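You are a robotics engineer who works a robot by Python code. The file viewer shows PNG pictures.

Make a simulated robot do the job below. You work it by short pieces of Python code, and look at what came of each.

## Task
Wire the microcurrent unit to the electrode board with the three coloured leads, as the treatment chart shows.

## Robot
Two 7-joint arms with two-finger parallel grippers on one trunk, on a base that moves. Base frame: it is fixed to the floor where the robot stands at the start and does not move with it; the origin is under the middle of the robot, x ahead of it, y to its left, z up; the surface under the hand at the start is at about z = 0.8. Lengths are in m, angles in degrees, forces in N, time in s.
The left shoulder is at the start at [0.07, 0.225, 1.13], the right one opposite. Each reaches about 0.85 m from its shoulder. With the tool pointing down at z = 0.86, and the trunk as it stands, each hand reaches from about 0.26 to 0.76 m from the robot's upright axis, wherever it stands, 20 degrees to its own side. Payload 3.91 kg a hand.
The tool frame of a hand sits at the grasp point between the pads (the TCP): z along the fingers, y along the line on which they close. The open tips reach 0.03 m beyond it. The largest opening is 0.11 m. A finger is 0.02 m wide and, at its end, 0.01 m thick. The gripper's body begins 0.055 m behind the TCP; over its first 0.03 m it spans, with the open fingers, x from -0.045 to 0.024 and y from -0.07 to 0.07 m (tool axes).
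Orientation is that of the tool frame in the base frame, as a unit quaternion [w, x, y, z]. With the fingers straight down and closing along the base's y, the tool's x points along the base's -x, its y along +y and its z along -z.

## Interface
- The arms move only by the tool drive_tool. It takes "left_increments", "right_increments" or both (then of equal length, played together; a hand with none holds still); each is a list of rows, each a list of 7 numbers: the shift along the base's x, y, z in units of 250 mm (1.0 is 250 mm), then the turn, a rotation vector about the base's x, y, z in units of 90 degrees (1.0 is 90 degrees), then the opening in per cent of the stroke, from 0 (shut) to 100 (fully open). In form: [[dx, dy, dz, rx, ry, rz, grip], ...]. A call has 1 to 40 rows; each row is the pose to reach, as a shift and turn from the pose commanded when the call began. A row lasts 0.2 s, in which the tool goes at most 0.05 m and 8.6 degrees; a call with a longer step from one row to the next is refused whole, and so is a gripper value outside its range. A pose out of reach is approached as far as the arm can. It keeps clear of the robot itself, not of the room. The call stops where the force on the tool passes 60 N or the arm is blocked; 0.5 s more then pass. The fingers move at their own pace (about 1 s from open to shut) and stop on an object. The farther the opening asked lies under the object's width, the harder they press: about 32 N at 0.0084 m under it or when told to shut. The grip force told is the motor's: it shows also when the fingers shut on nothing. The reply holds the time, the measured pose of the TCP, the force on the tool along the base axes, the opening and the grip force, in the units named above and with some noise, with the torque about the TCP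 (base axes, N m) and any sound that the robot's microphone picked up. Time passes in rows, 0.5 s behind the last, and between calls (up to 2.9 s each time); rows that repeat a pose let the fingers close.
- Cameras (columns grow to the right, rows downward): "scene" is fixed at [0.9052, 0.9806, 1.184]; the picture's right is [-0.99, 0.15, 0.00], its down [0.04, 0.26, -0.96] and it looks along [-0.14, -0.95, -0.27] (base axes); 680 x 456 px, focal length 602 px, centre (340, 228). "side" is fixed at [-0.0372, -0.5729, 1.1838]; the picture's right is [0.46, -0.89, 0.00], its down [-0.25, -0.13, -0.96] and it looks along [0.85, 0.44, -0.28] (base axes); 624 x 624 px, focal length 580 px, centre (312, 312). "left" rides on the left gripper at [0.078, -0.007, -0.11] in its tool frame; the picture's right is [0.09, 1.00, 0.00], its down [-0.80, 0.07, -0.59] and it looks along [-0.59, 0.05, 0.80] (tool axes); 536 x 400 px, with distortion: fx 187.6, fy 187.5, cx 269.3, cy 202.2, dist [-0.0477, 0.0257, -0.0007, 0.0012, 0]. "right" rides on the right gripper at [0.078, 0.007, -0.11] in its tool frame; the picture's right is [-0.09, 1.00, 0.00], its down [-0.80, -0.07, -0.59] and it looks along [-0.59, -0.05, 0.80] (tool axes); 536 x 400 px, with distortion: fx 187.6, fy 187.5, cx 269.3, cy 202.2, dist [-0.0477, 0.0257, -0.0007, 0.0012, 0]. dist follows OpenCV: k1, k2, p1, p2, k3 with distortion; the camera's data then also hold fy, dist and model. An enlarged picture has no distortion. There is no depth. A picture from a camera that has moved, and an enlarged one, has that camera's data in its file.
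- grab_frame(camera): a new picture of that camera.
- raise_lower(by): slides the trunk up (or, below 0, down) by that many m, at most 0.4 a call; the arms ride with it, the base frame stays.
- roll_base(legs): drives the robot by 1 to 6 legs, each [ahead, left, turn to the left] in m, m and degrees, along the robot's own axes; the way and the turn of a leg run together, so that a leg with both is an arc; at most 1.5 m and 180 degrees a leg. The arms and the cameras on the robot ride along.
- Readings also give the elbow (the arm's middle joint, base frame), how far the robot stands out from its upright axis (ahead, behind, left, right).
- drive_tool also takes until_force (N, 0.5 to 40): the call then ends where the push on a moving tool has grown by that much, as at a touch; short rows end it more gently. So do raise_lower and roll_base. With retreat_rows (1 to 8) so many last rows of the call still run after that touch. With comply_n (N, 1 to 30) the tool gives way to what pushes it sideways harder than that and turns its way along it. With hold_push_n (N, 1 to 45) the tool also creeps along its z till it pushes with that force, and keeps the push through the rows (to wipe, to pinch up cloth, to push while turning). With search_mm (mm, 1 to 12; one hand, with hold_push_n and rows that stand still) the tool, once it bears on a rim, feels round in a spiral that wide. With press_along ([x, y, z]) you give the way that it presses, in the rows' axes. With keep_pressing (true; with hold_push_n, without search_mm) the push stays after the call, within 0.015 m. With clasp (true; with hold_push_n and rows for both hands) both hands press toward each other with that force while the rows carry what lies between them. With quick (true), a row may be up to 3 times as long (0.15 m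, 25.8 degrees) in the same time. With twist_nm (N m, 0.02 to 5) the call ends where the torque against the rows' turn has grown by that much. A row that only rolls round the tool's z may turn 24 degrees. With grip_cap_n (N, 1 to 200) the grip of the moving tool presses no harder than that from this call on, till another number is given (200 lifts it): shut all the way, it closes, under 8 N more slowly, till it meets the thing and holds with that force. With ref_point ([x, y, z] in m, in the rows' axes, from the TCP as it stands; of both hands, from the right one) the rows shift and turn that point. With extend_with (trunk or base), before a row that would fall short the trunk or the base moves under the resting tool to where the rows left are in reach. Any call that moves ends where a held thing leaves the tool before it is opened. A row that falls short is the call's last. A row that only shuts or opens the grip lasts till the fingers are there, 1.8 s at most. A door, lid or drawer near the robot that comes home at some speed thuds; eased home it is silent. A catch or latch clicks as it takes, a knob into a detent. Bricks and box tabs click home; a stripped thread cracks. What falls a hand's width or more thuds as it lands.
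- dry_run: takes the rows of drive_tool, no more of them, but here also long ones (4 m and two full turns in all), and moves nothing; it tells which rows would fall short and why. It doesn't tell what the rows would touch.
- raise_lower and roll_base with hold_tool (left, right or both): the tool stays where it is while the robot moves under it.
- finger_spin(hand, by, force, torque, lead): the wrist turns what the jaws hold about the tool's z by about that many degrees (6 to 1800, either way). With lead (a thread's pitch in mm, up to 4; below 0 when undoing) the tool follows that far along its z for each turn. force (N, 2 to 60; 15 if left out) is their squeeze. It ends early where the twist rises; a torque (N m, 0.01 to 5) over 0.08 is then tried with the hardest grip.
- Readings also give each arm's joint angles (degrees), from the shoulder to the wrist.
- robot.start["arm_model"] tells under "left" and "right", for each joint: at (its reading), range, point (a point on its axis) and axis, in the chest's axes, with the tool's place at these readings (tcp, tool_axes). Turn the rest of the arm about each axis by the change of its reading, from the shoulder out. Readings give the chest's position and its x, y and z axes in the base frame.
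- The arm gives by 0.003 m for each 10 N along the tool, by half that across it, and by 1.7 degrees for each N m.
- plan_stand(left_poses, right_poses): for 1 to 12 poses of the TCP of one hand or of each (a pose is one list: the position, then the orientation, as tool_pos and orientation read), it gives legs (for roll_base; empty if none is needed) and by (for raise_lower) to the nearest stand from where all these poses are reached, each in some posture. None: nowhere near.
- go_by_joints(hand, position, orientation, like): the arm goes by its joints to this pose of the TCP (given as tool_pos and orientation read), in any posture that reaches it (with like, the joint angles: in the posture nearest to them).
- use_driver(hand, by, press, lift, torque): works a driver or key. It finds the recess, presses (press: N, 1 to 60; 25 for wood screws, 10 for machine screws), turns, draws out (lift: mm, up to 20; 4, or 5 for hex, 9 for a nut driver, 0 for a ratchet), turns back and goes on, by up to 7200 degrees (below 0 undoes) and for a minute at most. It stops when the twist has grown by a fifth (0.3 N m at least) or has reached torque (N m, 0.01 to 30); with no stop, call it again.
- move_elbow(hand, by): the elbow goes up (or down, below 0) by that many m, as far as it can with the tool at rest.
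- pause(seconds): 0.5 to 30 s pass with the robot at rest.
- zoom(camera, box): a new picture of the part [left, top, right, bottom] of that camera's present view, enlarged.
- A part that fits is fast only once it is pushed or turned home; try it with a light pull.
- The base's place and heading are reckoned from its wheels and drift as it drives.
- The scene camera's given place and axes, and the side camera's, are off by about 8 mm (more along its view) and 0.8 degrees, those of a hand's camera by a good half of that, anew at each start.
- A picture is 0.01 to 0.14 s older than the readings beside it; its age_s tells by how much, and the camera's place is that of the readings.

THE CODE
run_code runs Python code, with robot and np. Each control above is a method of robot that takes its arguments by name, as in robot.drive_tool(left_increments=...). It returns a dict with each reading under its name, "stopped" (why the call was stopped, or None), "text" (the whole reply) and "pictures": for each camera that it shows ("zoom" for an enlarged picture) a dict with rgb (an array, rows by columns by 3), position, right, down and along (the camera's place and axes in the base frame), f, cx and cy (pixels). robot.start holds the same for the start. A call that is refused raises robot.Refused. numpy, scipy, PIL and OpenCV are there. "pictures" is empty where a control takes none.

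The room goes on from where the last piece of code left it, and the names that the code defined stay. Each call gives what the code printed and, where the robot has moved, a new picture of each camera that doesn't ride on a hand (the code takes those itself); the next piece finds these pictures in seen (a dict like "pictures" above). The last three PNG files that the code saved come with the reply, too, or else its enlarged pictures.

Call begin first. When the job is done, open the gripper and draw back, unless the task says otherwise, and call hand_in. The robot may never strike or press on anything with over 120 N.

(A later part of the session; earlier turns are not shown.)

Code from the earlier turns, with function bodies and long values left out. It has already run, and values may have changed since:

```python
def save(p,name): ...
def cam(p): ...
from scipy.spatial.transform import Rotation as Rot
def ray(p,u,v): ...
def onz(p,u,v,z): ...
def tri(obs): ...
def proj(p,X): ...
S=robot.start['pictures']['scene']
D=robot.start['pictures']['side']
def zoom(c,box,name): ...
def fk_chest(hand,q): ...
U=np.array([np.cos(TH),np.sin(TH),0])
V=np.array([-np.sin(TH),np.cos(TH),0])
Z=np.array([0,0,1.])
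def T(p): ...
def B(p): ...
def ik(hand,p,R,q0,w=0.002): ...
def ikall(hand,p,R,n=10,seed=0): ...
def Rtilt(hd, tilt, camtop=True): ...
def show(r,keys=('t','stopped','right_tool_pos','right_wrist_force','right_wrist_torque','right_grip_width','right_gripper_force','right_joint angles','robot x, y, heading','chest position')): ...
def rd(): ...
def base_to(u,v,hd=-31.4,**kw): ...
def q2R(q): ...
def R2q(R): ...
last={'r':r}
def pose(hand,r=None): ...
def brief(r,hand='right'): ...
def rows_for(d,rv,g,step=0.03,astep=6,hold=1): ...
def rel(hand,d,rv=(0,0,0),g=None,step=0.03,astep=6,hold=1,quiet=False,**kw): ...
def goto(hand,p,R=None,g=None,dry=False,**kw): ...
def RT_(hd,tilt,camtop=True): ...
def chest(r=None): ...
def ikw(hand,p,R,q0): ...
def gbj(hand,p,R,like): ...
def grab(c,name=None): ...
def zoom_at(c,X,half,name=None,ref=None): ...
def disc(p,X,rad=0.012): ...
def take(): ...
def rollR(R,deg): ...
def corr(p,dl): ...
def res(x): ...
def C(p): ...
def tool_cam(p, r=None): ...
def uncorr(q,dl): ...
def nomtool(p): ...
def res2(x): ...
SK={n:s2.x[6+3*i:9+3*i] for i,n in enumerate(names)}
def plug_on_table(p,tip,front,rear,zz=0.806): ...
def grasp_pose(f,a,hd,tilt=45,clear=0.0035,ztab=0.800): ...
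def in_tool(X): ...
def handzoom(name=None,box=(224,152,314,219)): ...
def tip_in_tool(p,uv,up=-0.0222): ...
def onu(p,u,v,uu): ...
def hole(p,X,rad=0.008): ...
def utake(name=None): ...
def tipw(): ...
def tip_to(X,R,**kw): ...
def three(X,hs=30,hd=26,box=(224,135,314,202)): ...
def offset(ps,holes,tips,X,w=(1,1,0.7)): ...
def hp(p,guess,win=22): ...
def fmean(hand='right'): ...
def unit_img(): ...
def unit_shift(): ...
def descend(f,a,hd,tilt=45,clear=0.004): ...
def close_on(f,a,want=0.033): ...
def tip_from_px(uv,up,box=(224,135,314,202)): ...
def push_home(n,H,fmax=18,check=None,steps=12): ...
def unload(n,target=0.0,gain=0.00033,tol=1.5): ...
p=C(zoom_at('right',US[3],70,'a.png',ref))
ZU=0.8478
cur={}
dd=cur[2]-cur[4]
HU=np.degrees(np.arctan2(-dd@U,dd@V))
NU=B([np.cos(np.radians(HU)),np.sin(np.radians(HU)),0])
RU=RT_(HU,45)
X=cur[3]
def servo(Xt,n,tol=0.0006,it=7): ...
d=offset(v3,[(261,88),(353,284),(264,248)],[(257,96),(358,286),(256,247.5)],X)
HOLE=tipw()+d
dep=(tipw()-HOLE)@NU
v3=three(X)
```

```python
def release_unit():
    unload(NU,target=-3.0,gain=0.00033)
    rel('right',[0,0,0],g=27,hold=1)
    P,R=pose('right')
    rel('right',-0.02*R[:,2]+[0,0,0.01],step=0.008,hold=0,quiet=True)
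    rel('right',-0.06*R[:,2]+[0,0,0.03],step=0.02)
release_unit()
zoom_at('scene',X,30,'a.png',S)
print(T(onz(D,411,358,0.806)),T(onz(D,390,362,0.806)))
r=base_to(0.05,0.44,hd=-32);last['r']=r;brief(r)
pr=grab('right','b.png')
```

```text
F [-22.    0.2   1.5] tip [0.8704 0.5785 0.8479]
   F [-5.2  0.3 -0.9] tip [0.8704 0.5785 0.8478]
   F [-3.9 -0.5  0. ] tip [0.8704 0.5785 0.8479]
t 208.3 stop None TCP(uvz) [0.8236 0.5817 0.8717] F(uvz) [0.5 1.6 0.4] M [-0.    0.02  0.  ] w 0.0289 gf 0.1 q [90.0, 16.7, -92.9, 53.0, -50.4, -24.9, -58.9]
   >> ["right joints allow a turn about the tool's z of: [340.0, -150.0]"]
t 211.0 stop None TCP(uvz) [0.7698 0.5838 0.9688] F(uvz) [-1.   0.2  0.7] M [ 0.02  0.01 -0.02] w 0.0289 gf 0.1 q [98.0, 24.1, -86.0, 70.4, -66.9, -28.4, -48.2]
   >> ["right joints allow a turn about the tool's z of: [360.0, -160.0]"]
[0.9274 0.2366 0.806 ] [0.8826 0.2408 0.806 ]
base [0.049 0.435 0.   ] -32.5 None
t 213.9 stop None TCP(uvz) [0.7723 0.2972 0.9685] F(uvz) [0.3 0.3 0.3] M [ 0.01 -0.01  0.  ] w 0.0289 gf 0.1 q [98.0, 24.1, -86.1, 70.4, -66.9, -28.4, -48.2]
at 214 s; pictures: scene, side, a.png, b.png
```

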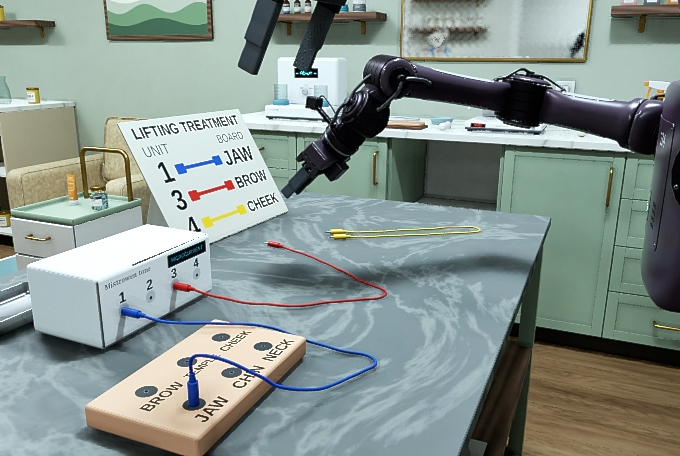

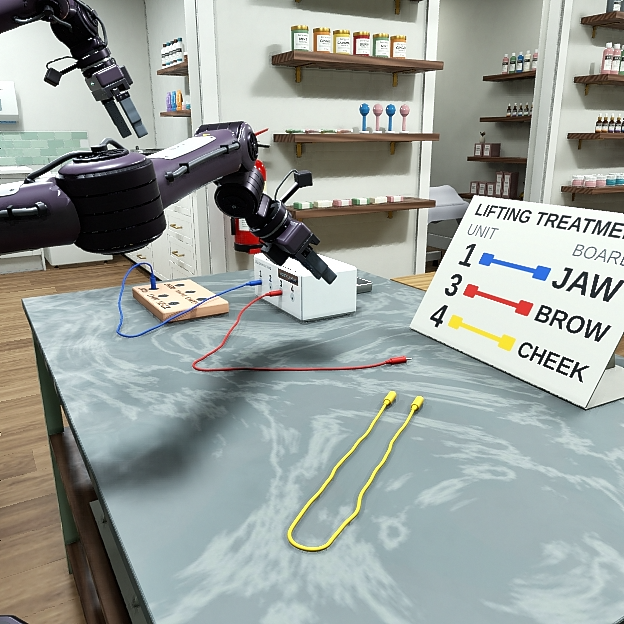

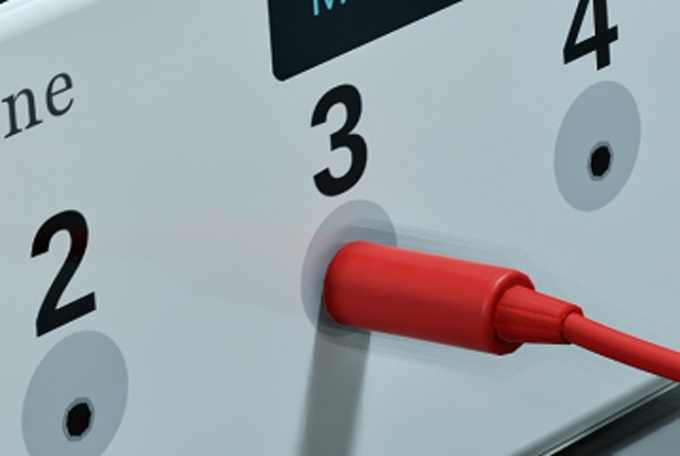

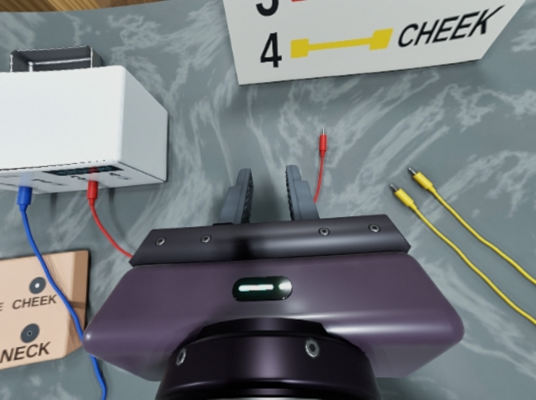

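```python
f,a,hd=plug_on_table(C(pr),(323.5,128),(323.3,135),(322.5,151))
pg,Rg=grasp_pose(f,a,hd)
print(ikw('right',pg,Rg,last['r']['right_joint angles']))
goto('right',pg+[0,0,0.045],Rg,g=30)
ref=grab('right')
zb1=C(zoom_at('right',f-0.01*a,45,'a.png',C(ref)))
```

```text
tip [0.9073 0.1948 0.806 ] front [0.8945 0.1976 0.806 ] rear [0.8659 0.2043 0.806 ] hd -12.9 len 0.013131330913408028 0.029366051860351097
(array([ 74. ,  13.7, -60.9,  33.3, -36.2, -38.9, -94.7]), np.float64(0.0))
t 215.7 stop None TCP(uvz) [0.8645 0.2058 0.8749] F(uvz) [1.2 0.9 0.9] M [ 0.01 -0.01  0.  ] w 0.0332 gf 0.1 q [89.5, 14.5, -92.5, 35.4, -48.1, -20.8, -64.5]
   >> ["right joints allow a turn about the tool's z of: [360.0, -150.0]"]
at 216 s; pictures: scene, side, a.png
```

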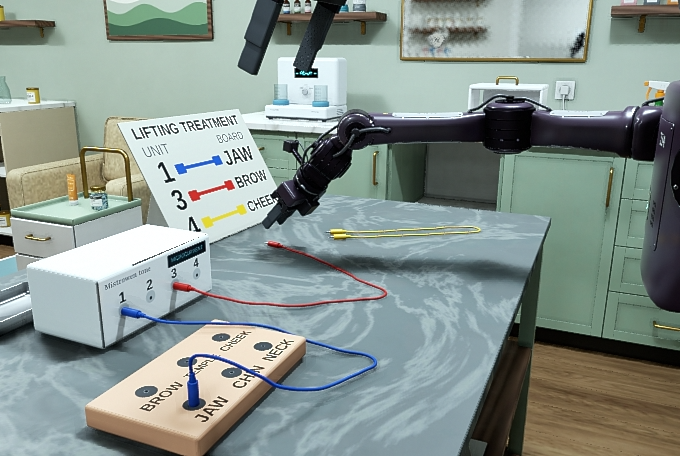

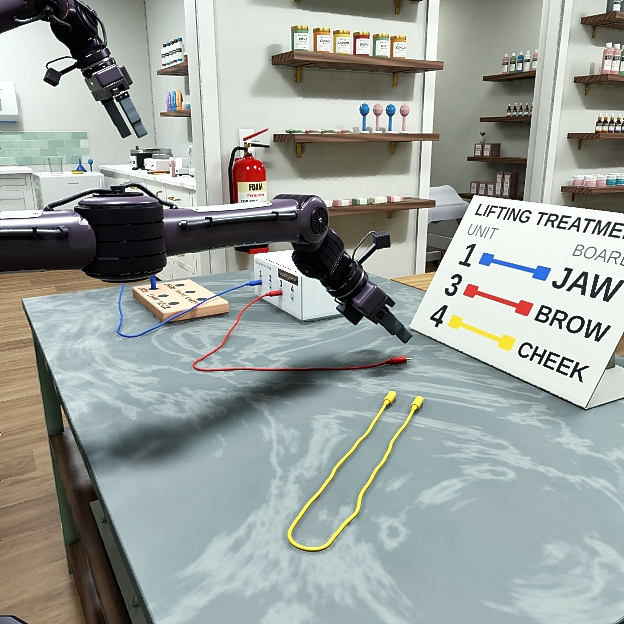

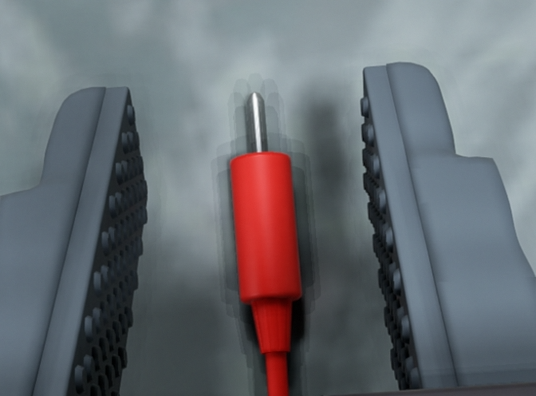

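```python
f,a,hd=plug_on_table(zb1,(253.5,92),(260,159),(271,298))
zb2=descend(f,a,hd)
```

```text
tip [0.9065 0.1962 0.806 ] front [0.8929 0.1989 0.806 ] rear [0.8657 0.2048 0.806 ] hd -11.9 len 0.013830807614980936 0.02782495350370336
aim [0.8614 0.2057 0.8283]
t 217.0 stop None TCP(uvz) [0.8597 0.2054 0.8349] F(uvz) [ 0.  -0.6  0.1] M [ 0.02  0.01 -0.01] w 0.0332 gf 0.2 q [85.9, 15.2, -93.9, 36.6, -43.9, -21.5, -64.8]
   >> ["right joints allow a turn about the tool's z of: [360.0, -150.0]"]
t 218.9 stop stopped in row 7 (right hand): the force on the tool changed by as much as was asked; the commanded pose now lies on the row's line, as far along as the tool got TCP(uvz) [0.8607 0.2061 0.8276] F(uvz) [-0.1  0.9  0.5] M [-0.01  0.01  0.02] w 0.0333 gf 0.2 q [85.2, 14.2, -94.1, 35.0, -43.0, -21.0, -65.3]
   >> ["right joints allow a turn about the tool's z of: [360.0, -150.0]", "stopped in row 7 (right hand): the force on the tool changed by as much as was asked; the commanded pose now lies on the row's line, as far along as the tool got"]
at 219 s; pictures: scene, side, a.png
```

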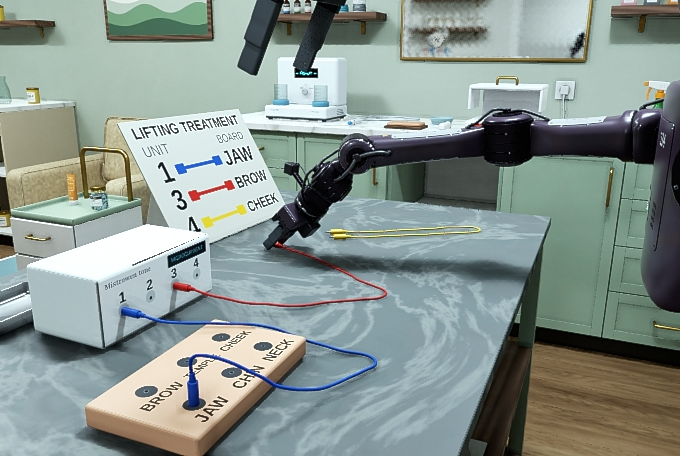

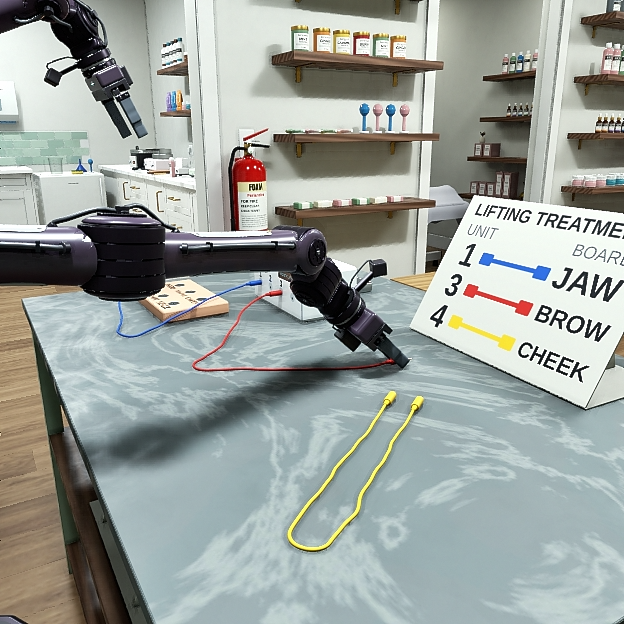

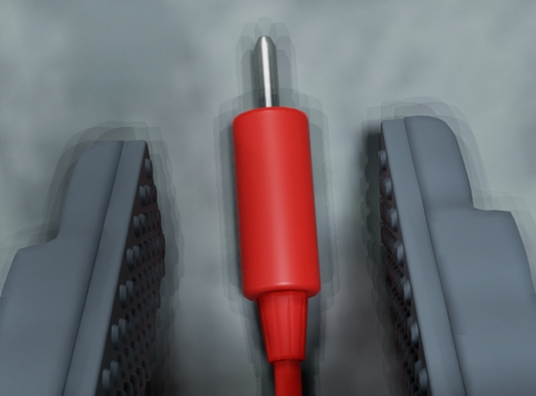

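```python
f,a,hd=plug_on_table(zb2,(264,36),(270.5,116),(282,292))
h2,up=close_on(f,a,want=0.0335);print(up)
goto('right',B([0.78,0.25,0.93]),RT_(5,45),step=0.02)
goto('right',B([0.70,0.30,0.95]),RT_(30,45),step=0.02)
r=base_to(0.045,0.62,hd=-32);last['r']=r;brief(r)
pr=grab('right','c.png')
```

```text
tip [0.9062 0.1957 0.806 ] front [0.8932 0.1984 0.806 ] rear [0.8658 0.2044 0.806 ] hd -12.1 len 0.013273808320710501 0.028087435052891744
front in tool [0.0083 0.0004 0.0389] along 0.03340340504649284 axis [ 0.706  -0.0019  0.7082]
t 219.3 stop None TCP(uvz) [0.8599 0.2061 0.8285] F(uvz) [-0.7  0.5  0.1] M [ 0.01 -0.01 -0.01] w 0.0333 gf 0.8 q [85.3, 14.6, -94.1, 35.5, -43.0, -21.1, -65.2]
   >> ["right joints allow a turn about the tool's z of: [360.0, -150.0]"]
t 221.3 stop None TCP(uvz) [0.8607 0.2052 0.8279] F(uvz) [ 0.1 -0.4  2.3] M [-0.03 -0.04 -0.03] w 0.0101 gf 32.6 q [85.3, 14.4, -94.1, 35.3, -43.1, -21.1, -65.3]
   >> ["right joints allow a turn about the tool's z of: [360.0, -150.0]"]
t 222.7 stop None TCP(uvz) [0.8597 0.2039 0.8767] F(uvz) [-0.  -0.1 -0.7] M [-0.03 -0.01 -0.02] w 0.0101 gf 32.0 q [89.8, 15.9, -92.2, 37.8, -48.7, -21.6, -64.5]
   >> ["right joints allow a turn about the tool's z of: [360.0, -150.0]"]
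-0.02189999999999992
t 224.4 stop None TCP(uvz) [0.7809 0.2508 0.9333] F(uvz) [-0.5 -0.8 -0.1] M [-0.03 -0.01 -0.05] w 0.0101 gf 32.1 q [94.4, 33.7, -88.6, 73.6, -55.3, -21.5, -63.2]
   >> ["right joints allow a turn about the tool's z of: [360.0, -140.0]"]
t 226.0 stop None TCP(uvz) [0.6986 0.2986 0.9472] F(uvz) [ 1.  -0.2  0.3] M [0.02 0.02 0.01] w 0.0103 gf 32.2 q [94.2, 45.1, -85.4, 93.2, -53.6, -8.9, -75.8]
   >> ["right joints allow a turn about the tool's z of: [270.0, -120.0]"]
base [0.046  0.6079 0.    ] -33.1 None
t 228.5 stop None TCP(uvz) [0.6944 0.477  0.9481] F(uvz) [-0.6  0.4 -0.7] M [-0.02 -0.04  0.01] w 0.0102 gf 31.6 q [94.3, 45.2, -85.4, 93.4, -53.8, -9.2, -75.7]
at 228 s; pictures: scene, side, a.png, b.png, c.png
```

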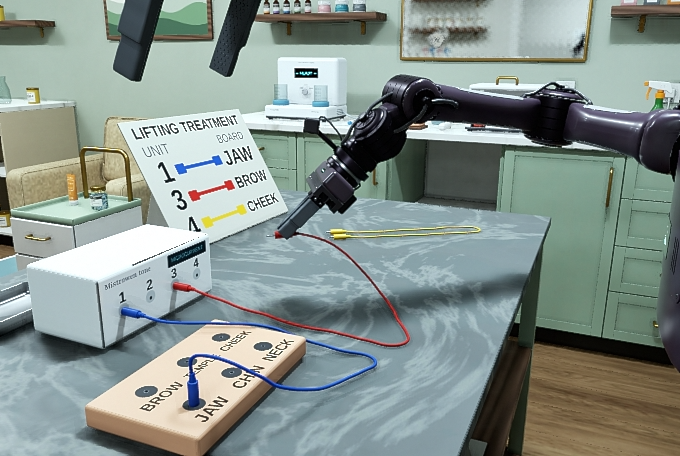

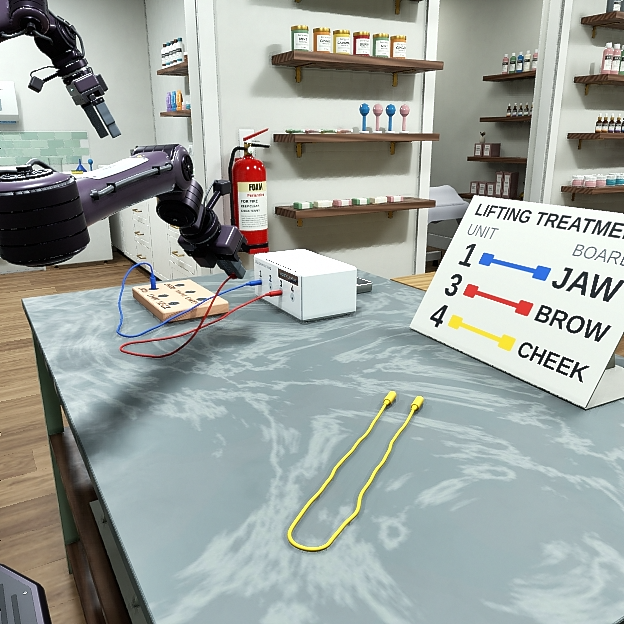

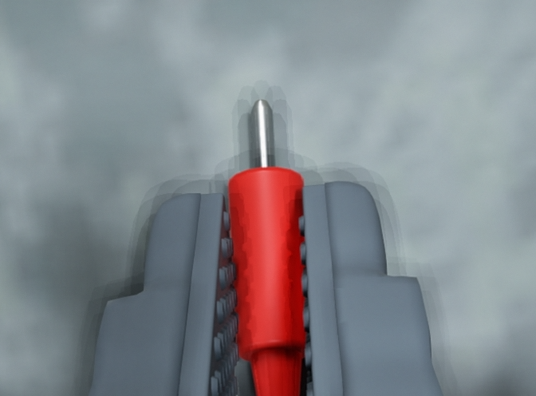

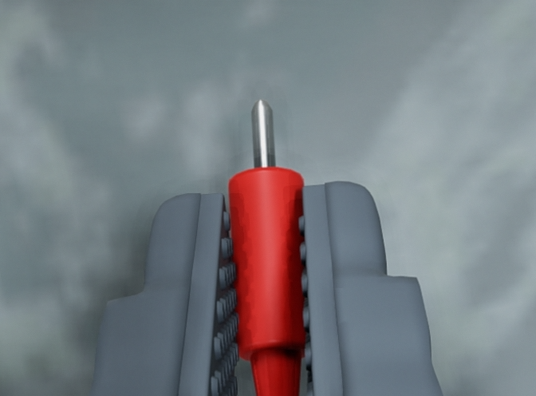

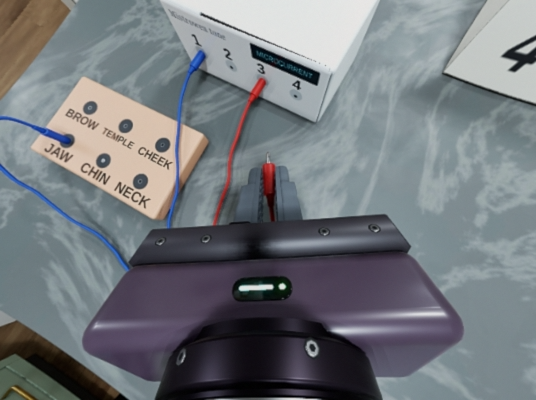

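```python
TIP=tip_from_px((261.5,99),-0.0225);print(TIP)
goto('right',B([0.70,0.48,0.96]),rollR(RT_(45,45),90),astep=7)
goto('right',B([0.70,0.50,0.96]),RT_(65,45,False),astep=7)
pr=grab('right','a.png')
zs=robot.zoom(camera='scene',box=[100,180,460,422])['pictures']['zoom'];save(zs,'b.png')
```

```text
[0.0157 0.0002 0.0475]
t 231.6 stop None TCP(uvz) [0.6996 0.4776 0.9588] F(uvz) [ 0.3 -0.6  0.4] M [-0.01 -0.04 -0.02] w 0.0102 gf 31.8 q [84.2, 41.9, -67.9, 83.9, -62.9, -1.3, -7.9]
   >> ["right joints allow a turn about the tool's z of: [190.0, -200.0]"]
t 234.4 stop None TCP(uvz) [0.7011 0.5005 0.9608] F(uvz) [-0.2  0.3 -0.1] M [-0.01  0.   -0.01] w 0.0102 gf 32.1 q [83.9, 33.5, -62.9, 68.3, -71.9, 10.7, 58.5]
   >> ["right joints allow a turn about the tool's z of: [120.0, -280.0]"]
at 234 s; pictures: scene, side, a.png, b.png
```

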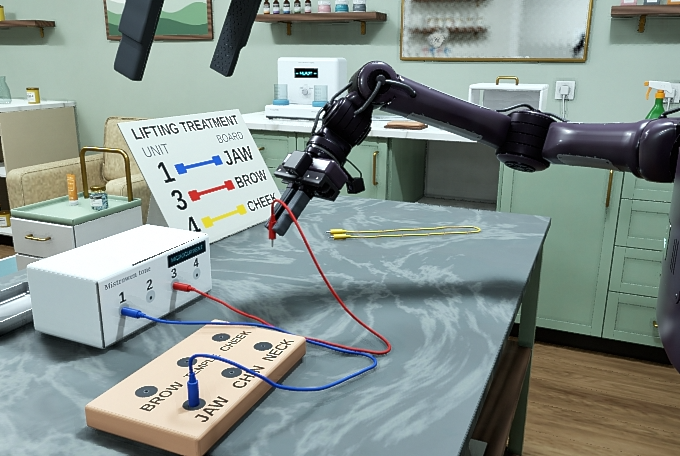

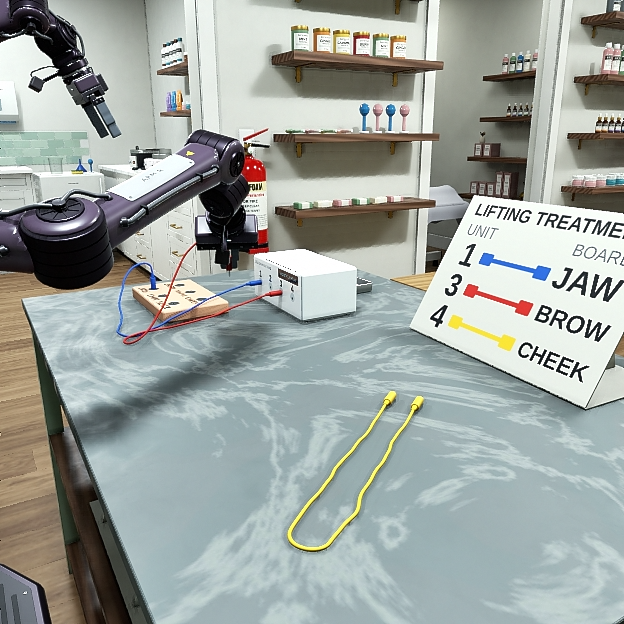

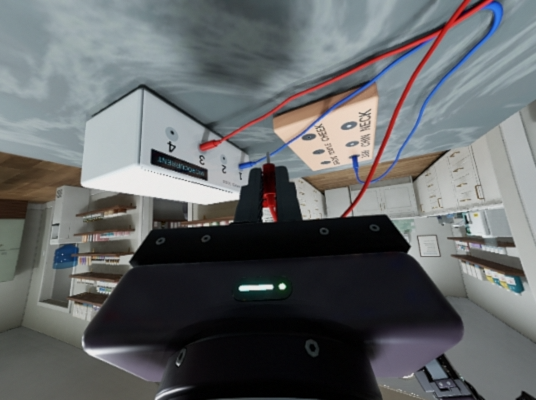

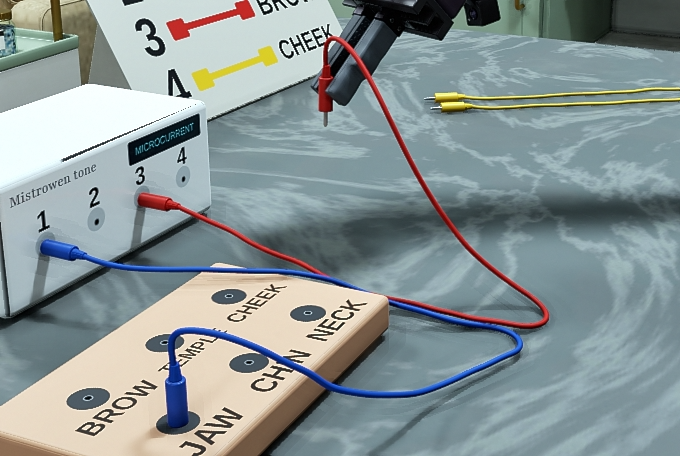

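```python
r=base_to(0.045,0.84,hd=-33);last['r']=r;brief(r)
RB=RT_(80,45,False)
XB=SK['brow']+B([0,-0.008,0])
tip_to(XB+[0,0,0.075],RB,step=0.015)
tip_to(XB+[0,0,0.03],RB,step=0.012)
pr=grab('right','a.png')
p=handzoom('b.png',(200,100,340,205))
zs=robot.zoom(camera='scene',box=[100,215,460,456])['pictures']['zoom'];save(zs,'c.png')
print(proj(p,XB))
```

```text
base [0.0437 0.8445 0.    ] -32.5 None
t 237.2 stop None TCP(uvz) [0.7007 0.7396 0.9604] F(uvz) [0.3 0.2 0.4] M [ 0.02 -0.02  0.02] w 0.0102 gf 32.2 q [84.0, 33.6, -62.9, 68.3, -71.9, 10.7, 58.4]
t 238.9 stop None TCP(uvz) [0.7062 0.8076 0.9511] F(uvz) [ 0.3 -0.2  0.4] M [-0.02 -0.    0.02] w 0.0101 gf 32.3 q [91.0, 19.5, -74.4, 50.3, -72.2, 24.2, 45.3]
   >> ["right joints allow a turn about the tool's z of: [130.0, -280.0]"]
t 240.2 stop None TCP(uvz) [0.705  0.8062 0.9021] F(uvz) [ 0.4  0.6 -0.9] M [-0.03 -0.01 -0.01] w 0.0103 gf 31.9 q [86.0, 20.2, -74.9, 51.3, -68.6, 22.9, 42.9]
   >> ["right joints allow a turn about the tool's z of: [140.0, -280.0]"]
[252.1442 100.5171]
at 240 s; pictures: scene, side, a.png, b.png, c.png
```

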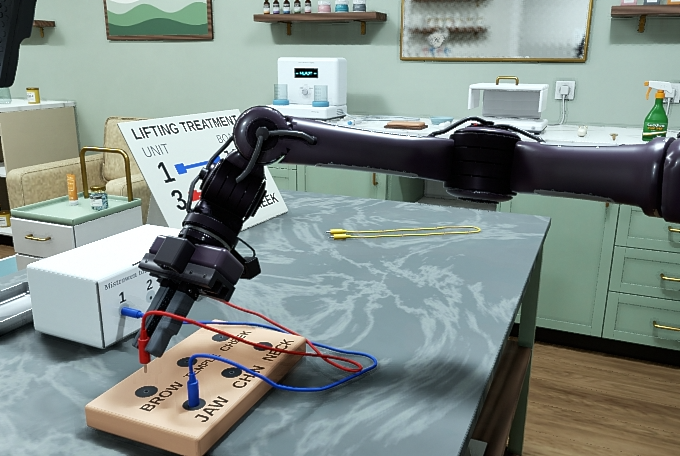

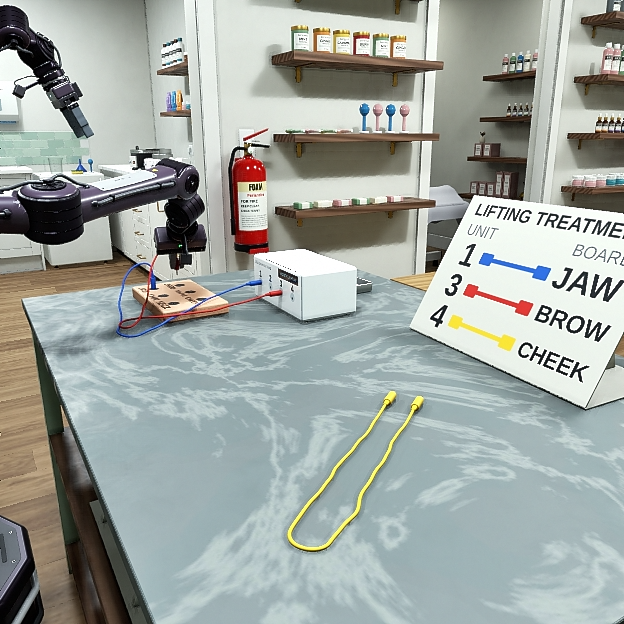

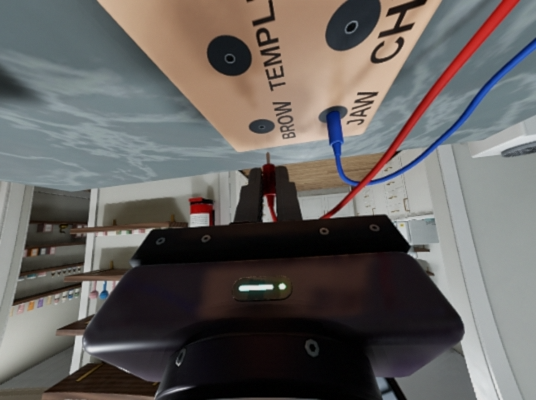

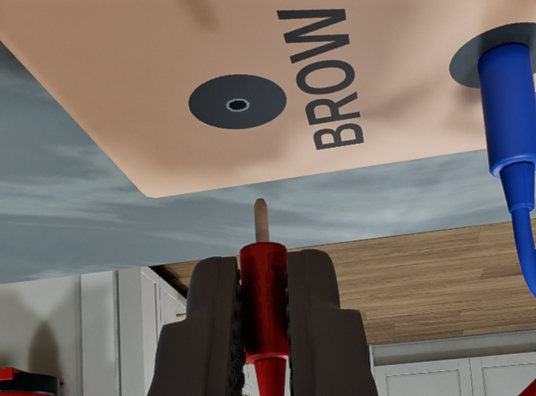

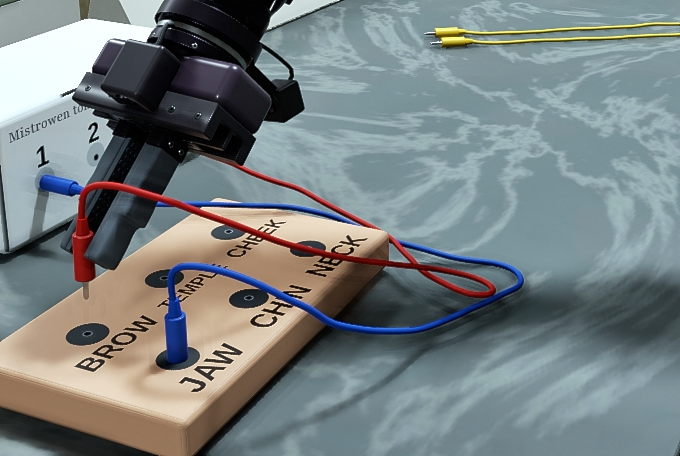

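```python
XB=onz(p,238,105,0.830);print(T(XB))
tip_to(XB+[0,0,0.008],RB,step=0.008,hold=2)
v3=three(XB)
```

```text
[0.7137 0.8305 0.83  ]
t 241.3 stop None TCP(uvz) [0.7109 0.8093 0.8842] F(uvz) [ 0.5  0.5 -0.1] M [ 0.01 -0.03 -0.01] w 0.0103 gf 32.3 q [84.5, 19.2, -75.5, 49.6, -66.9, 22.5, 42.1]
   >> ["right joints allow a turn about the tool's z of: [150.0, -270.0]"]
tip [0.7147 0.8315 0.8396] axis [ 0.0009 -0.0001 -1.    ]
hand hole [257.4  50.6] tip [256.7 111. ] pin base [262.2 192.4] rear [277.9 422.5]
scene hole [342.1 228.8] tip [319.2 147.8] pin base [307.3  28.7] rear [ 274.7 -299.8]
side hole [309.1 316.2] tip [309.3 269. ] pin base [305.1 204.6] rear [293.6  28.6]
at 241 s; pictures: scene, side, a.png, b.png, c.png
```

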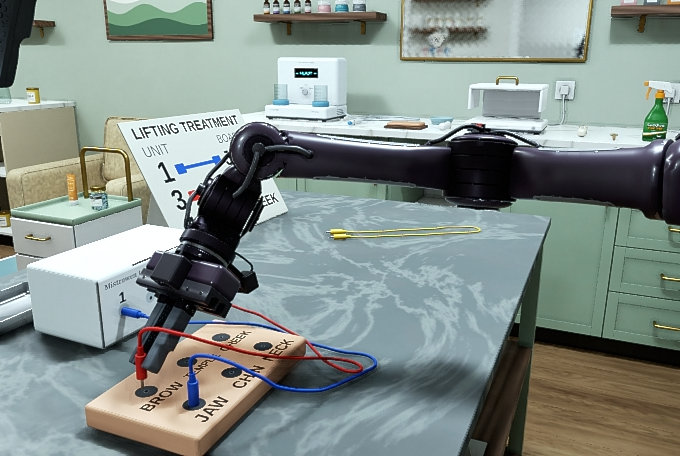

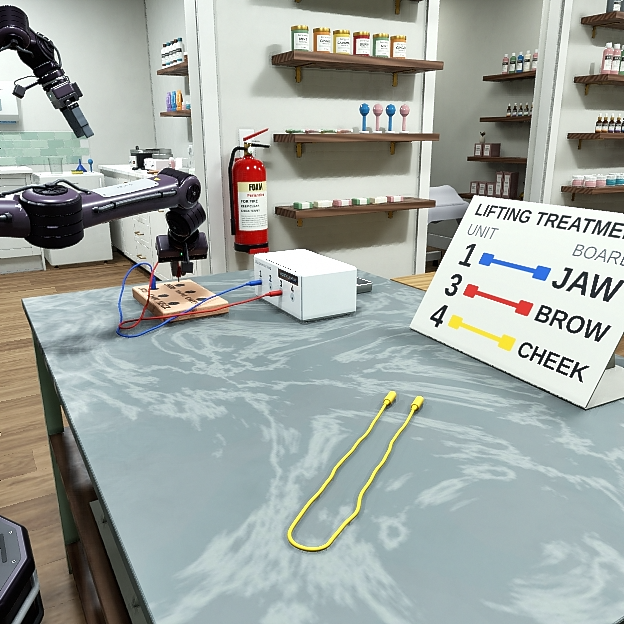

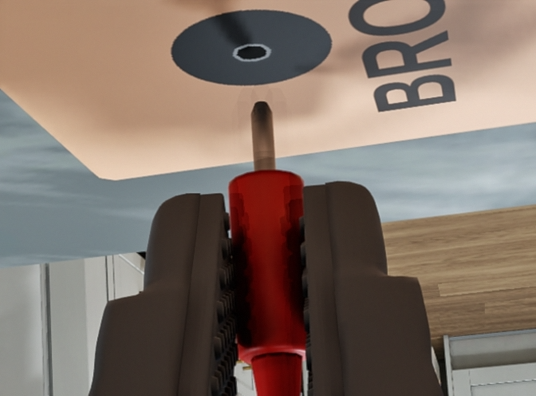

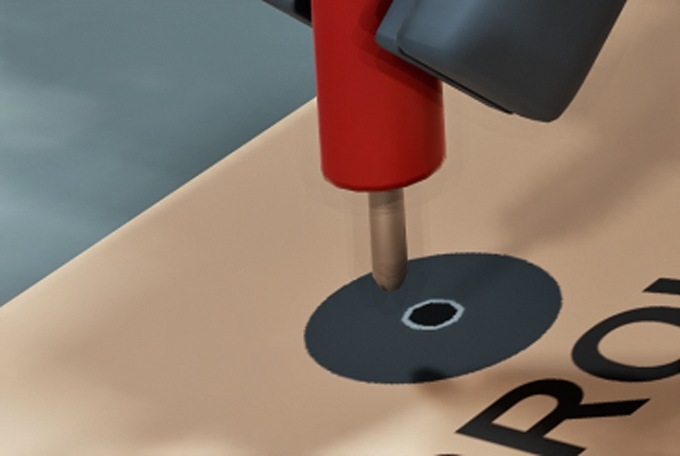

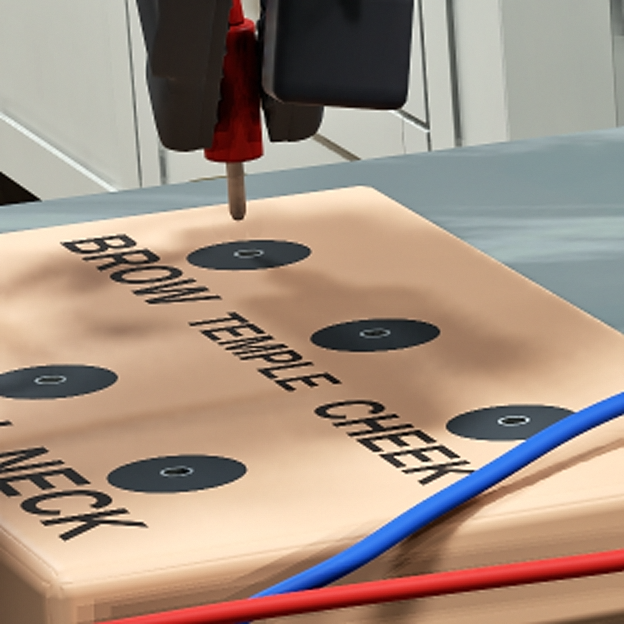

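```python
d=offset(v3,[(252,52),(433,314),(248.5,254)],[(261,101),(391,292),(237.5,220)],XB)
zs=zoom_at('scene',XB+[0,0,0.026],55,'a.png',S)
zd=zoom_at('side',XB+[0,0,0.035],22,'b.png',D)
t=tipw()
for p_ in (zs,zd,v3[0]): print(proj(p_,t),proj(p_,t+[0,0,0.045]))
```

```text
hole - tip (uvz, mm) [-0.1378 -5.5997 -5.6361] res [-0.2   0.06  0.15  0.17 -0.09 -0.19]
[340.8169 309.9036] [318.5389  87.085 ]
[322.9798 459.7297] [306.5297 204.2689]
[256.6538 110.9504] [275.4752 390.1415]
at 241 s; pictures: a.png, b.png
```

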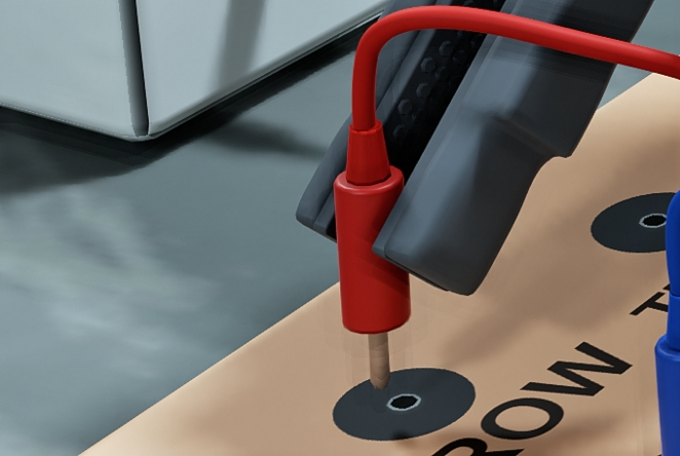

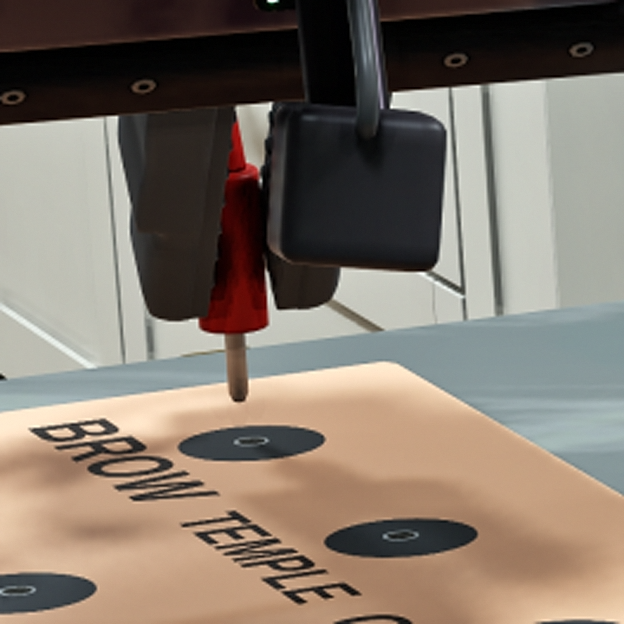

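```python
P,R=pose('right');hdir=R[:,2]*[1,1,0];hdir/=np.linalg.norm(hdir)
for ang in (0,3,4.5,6):
    ax=-Z*np.cos(np.radians(ang))+hdir*np.sin(np.radians(ang))
    print(ang,[round(float((lambda e:e[0]/e[1])(proj(p_,t)-proj(p_,t-0.045*ax))),3) for p_ in (zs,zd)])
# true tip, from the hole's place and the measured offset
tip_true=XB-d
rv=np.cross(hdir,-Z)*np.radians(4.3)
print('axis after',T(Rot.from_rotvec(rv).apply(-Z*np.cos(0.075)+hdir*np.sin(0.075))))
rel('right',np.r_[d[:2],0],rv,ref_point=list(map(float,tip_true-P)),step=0.003,astep=1.5,hold=2)
v3=three(XB)
zs=zoom_at('scene',XB+[0,0,0.026],55,'b.png',S)
```

```text
0 [0.1, 0.064]
3 [0.051, 0.056]
4.5 [0.027, 0.052]
6 [0.004, 0.048]
axis after [-0. -0. -1.]
t 242.4 stop None TCP(uvz) [0.7103 0.8067 0.8868] F(uvz) [-0.1 -0.1  0.2] M [ 0.02 -0.02  0.02] w 0.0103 gf 31.6 q [87.3, 16.9, -78.2, 46.7, -69.8, 21.9, 42.2]
   >> ["right joints allow a turn about the tool's z of: [140.0, -270.0]"]
tip [0.7135 0.8256 0.8406] axis [-0.0143 -0.0734 -0.9972]
hand hole [270.9  69.5] tip [269.1 114.4] pin base [274.9 195.7] rear [291.2 425.5]
scene hole [342.1 228.8] tip [367.8 114.3] pin base [348.1   0. ] rear [ 293.7 -316.4]
side hole [309.1 316.2] tip [312.9 270.9] pin base [308.  205.3] rear [294.7  26.6]
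at 242 s; pictures: scene, side, a.png, c.png, b.png
```

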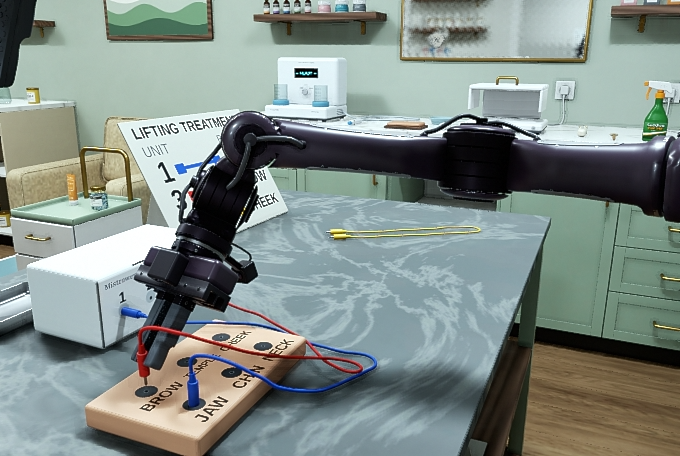

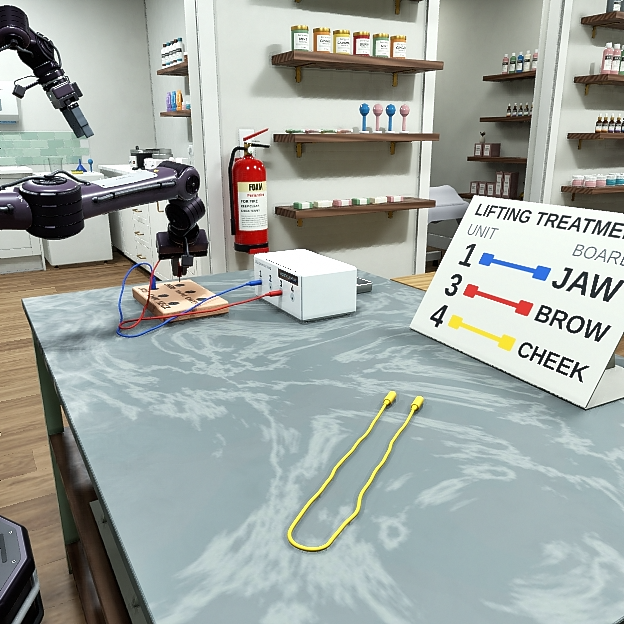

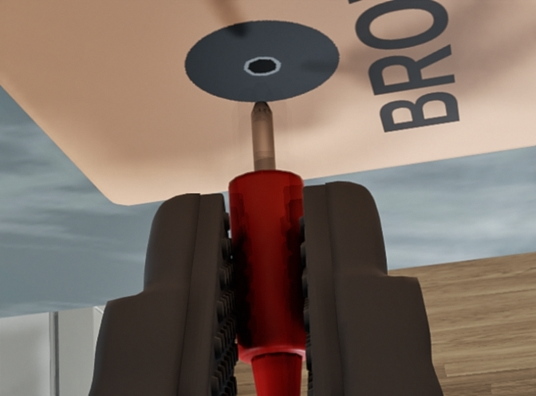

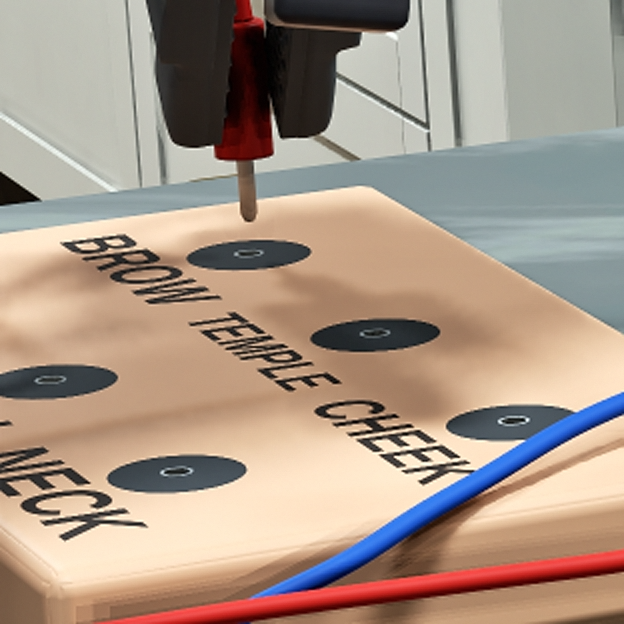

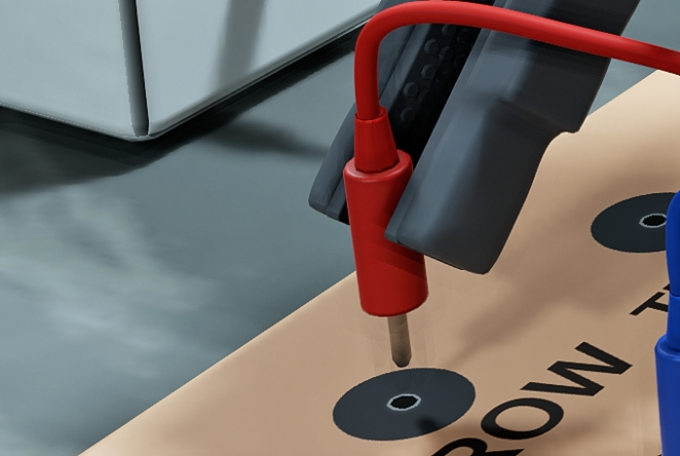

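```python
d=offset((v3[0],zs,v3[2]),[(262,66),(404,402),(248.5,254)],[(261,101),(402,366),(249,222)],XB)
P,R=pose('right');tip_true=XB-d;TIP=R.T@(tip_true-P);print(TIP)
rel('right',d+[0,0,0.002],-np.cross(hdir,-Z)*np.radians(1.4),ref_point=list(map(float,tip_true-P)),step=0.003,astep=1,hold=2)
v3=three(XB)
```

```text
hole - tip (uvz, mm) [-0.3862  0.8675 -6.8603] res [-0.02 -0.07 -0.05 -0.05 -0.1  -0.01]
[0.015  0.0003 0.053 ]
t 243.5 stop None TCP(uvz) [0.7097 0.8053 0.8801] F(uvz) [-0.5 -0.2 -1.1] M [-0.02 -0.   -0.01] w 0.0103 gf 32.0 q [85.9, 17.8, -77.3, 47.8, -68.5, 21.9, 41.9]
   >> ["right joints allow a turn about the tool's z of: [140.0, -270.0]"]
tip [0.7138 0.8292 0.8307] axis [-0.0085 -0.0522 -0.9986]
hand hole [269.8  97.4] tip [267.6  97.9] pin base [273.3 178.1] rear [289.5 404.5]
scene hole [342.1 228.8] tip [349.3 216.8] pin base [332.  101.8] rear [ 284.2 -216.2]
side hole [309.1 316.2] tip [311.4 314.2] pin base [306.7 249.2] rear [293.7  72. ]
at 244 s; pictures: scene, side, a.png, b.png, c.png
```

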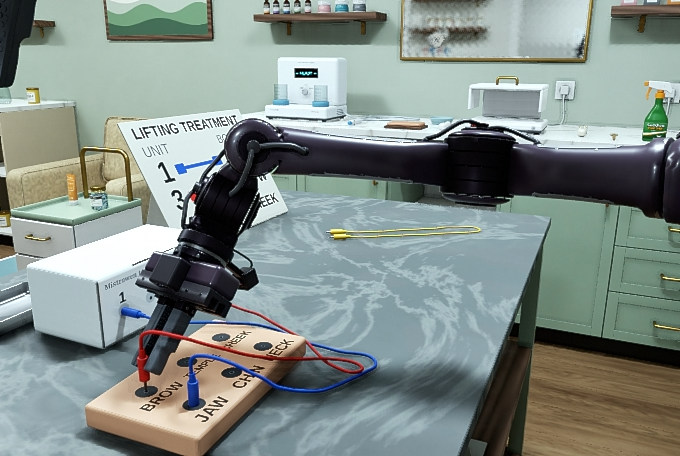

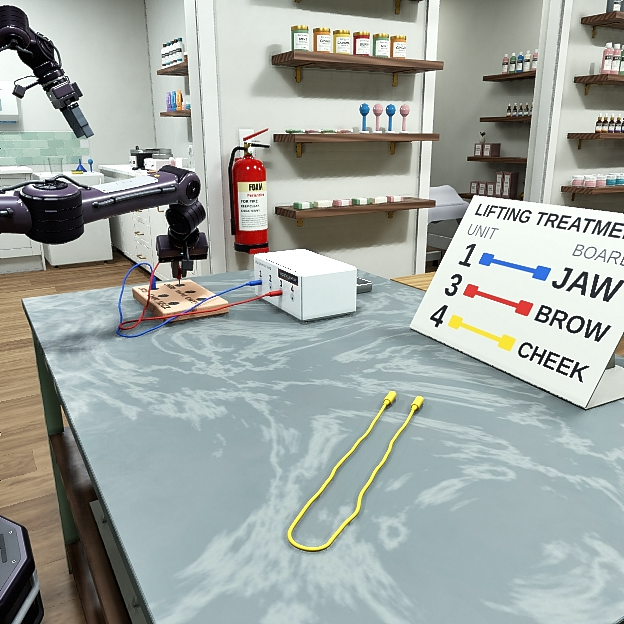

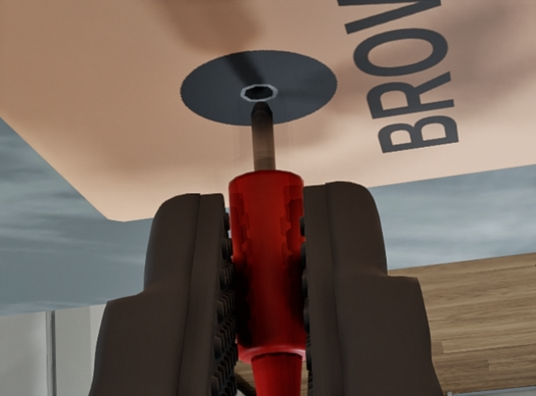

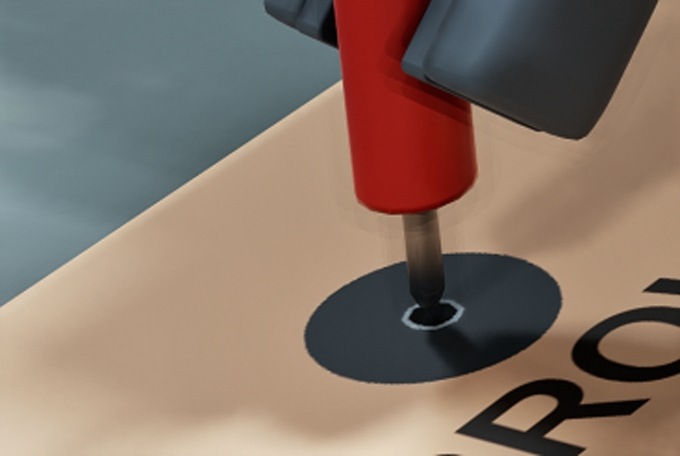

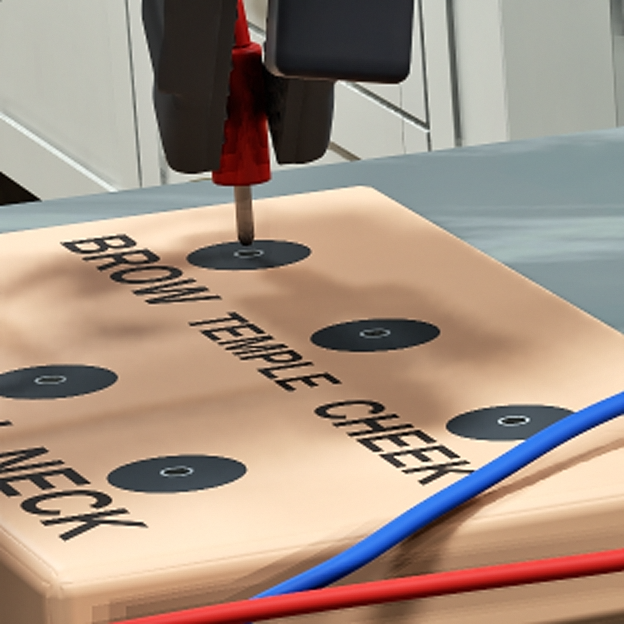

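```python
d=offset(v3,[(258.5,93),(433,314),(248.5,254)],[(261,101),(429,306),(246,246)],XB)
HOLE=tipw()+d
rel('right',np.r_[d[:2],0]*0.8,hold=0,quiet=True)
r=rel('right',[0,0,-0.007],step=0.001,hold=0,until_force=4)
dep=-(tipw()-HOLE)[2];print(dep)
if dep>0.002: push_home(-Z,HOLE,fmax=17)
v3=three(XB)
```

```text
hole - tip (uvz, mm) [ 0.1875 -0.6102 -1.2932] res [-0.   -0.14 -0.03  0.01 -0.03 -0.2 ]
t 245.5 stop None TCP(uvz) [0.7093 0.8054 0.875 ] F(uvz) [-0.3  0.3  1.6] M [ 0.09 -0.04  0.07] w 0.0103 gf 31.6 q [85.3, 17.9, -77.3, 47.7, -68.1, 21.9, 41.6]
   >> ["right joints allow a turn about the tool's z of: [150.0, -270.0]"]
0.0037304862963166707
   depth 4.0 F [0.3 0.9 2.9] 
   depth 4.9 F [-0.2  0.7  4.8] 
   depth 6.9 F [-0.7  0.2  5. ] 
   depth 9.6 F [-0.3  0.4  8.8] 
   depth 8.8 F [-2.4 -0.4 11.7] 
t 254.7 stop None TCP(uvz) [0.7096 0.8056 0.8645] F(uvz) [-0.5 -0.8  7.9] M [ 0.16 -0.07  0.03] w 0.0103 gf 32.1 q [84.1, 17.9, -77.3, 47.6, -67.0, 21.7, 40.9]
   >> ["right joints allow a turn about the tool's z of: [150.0, -270.0]", 'heard: snap']
   depth 14.1 F [ 0.3 -1.3  9.5] 
   depth 14.0 F [-0.3 -1.  13.4] 
   depth 14.1 F [ 0.4 -3.4 16.4] 
   depth 15.6 F [-1.9 -1.3 18.5] 
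tip [0.714  0.8302 0.8138] axis [-0.0012 -0.0301 -0.9995]
hand hole [268.7 188.4] tip [260.4  93.9] pin base [266.1 172.8] rear [282.  395.5]
scene hole [342.1 228.8] tip [355.9 367.5] pin base [341.5 252.7] rear [301.7 -64.3]
side hole [309.1 316.2] tip [315.8 393.2] pin base [311.1 328.9] rear [298.3 153.6]
at 260 s; pictures: scene, side, a.png, b.png, c.png
```

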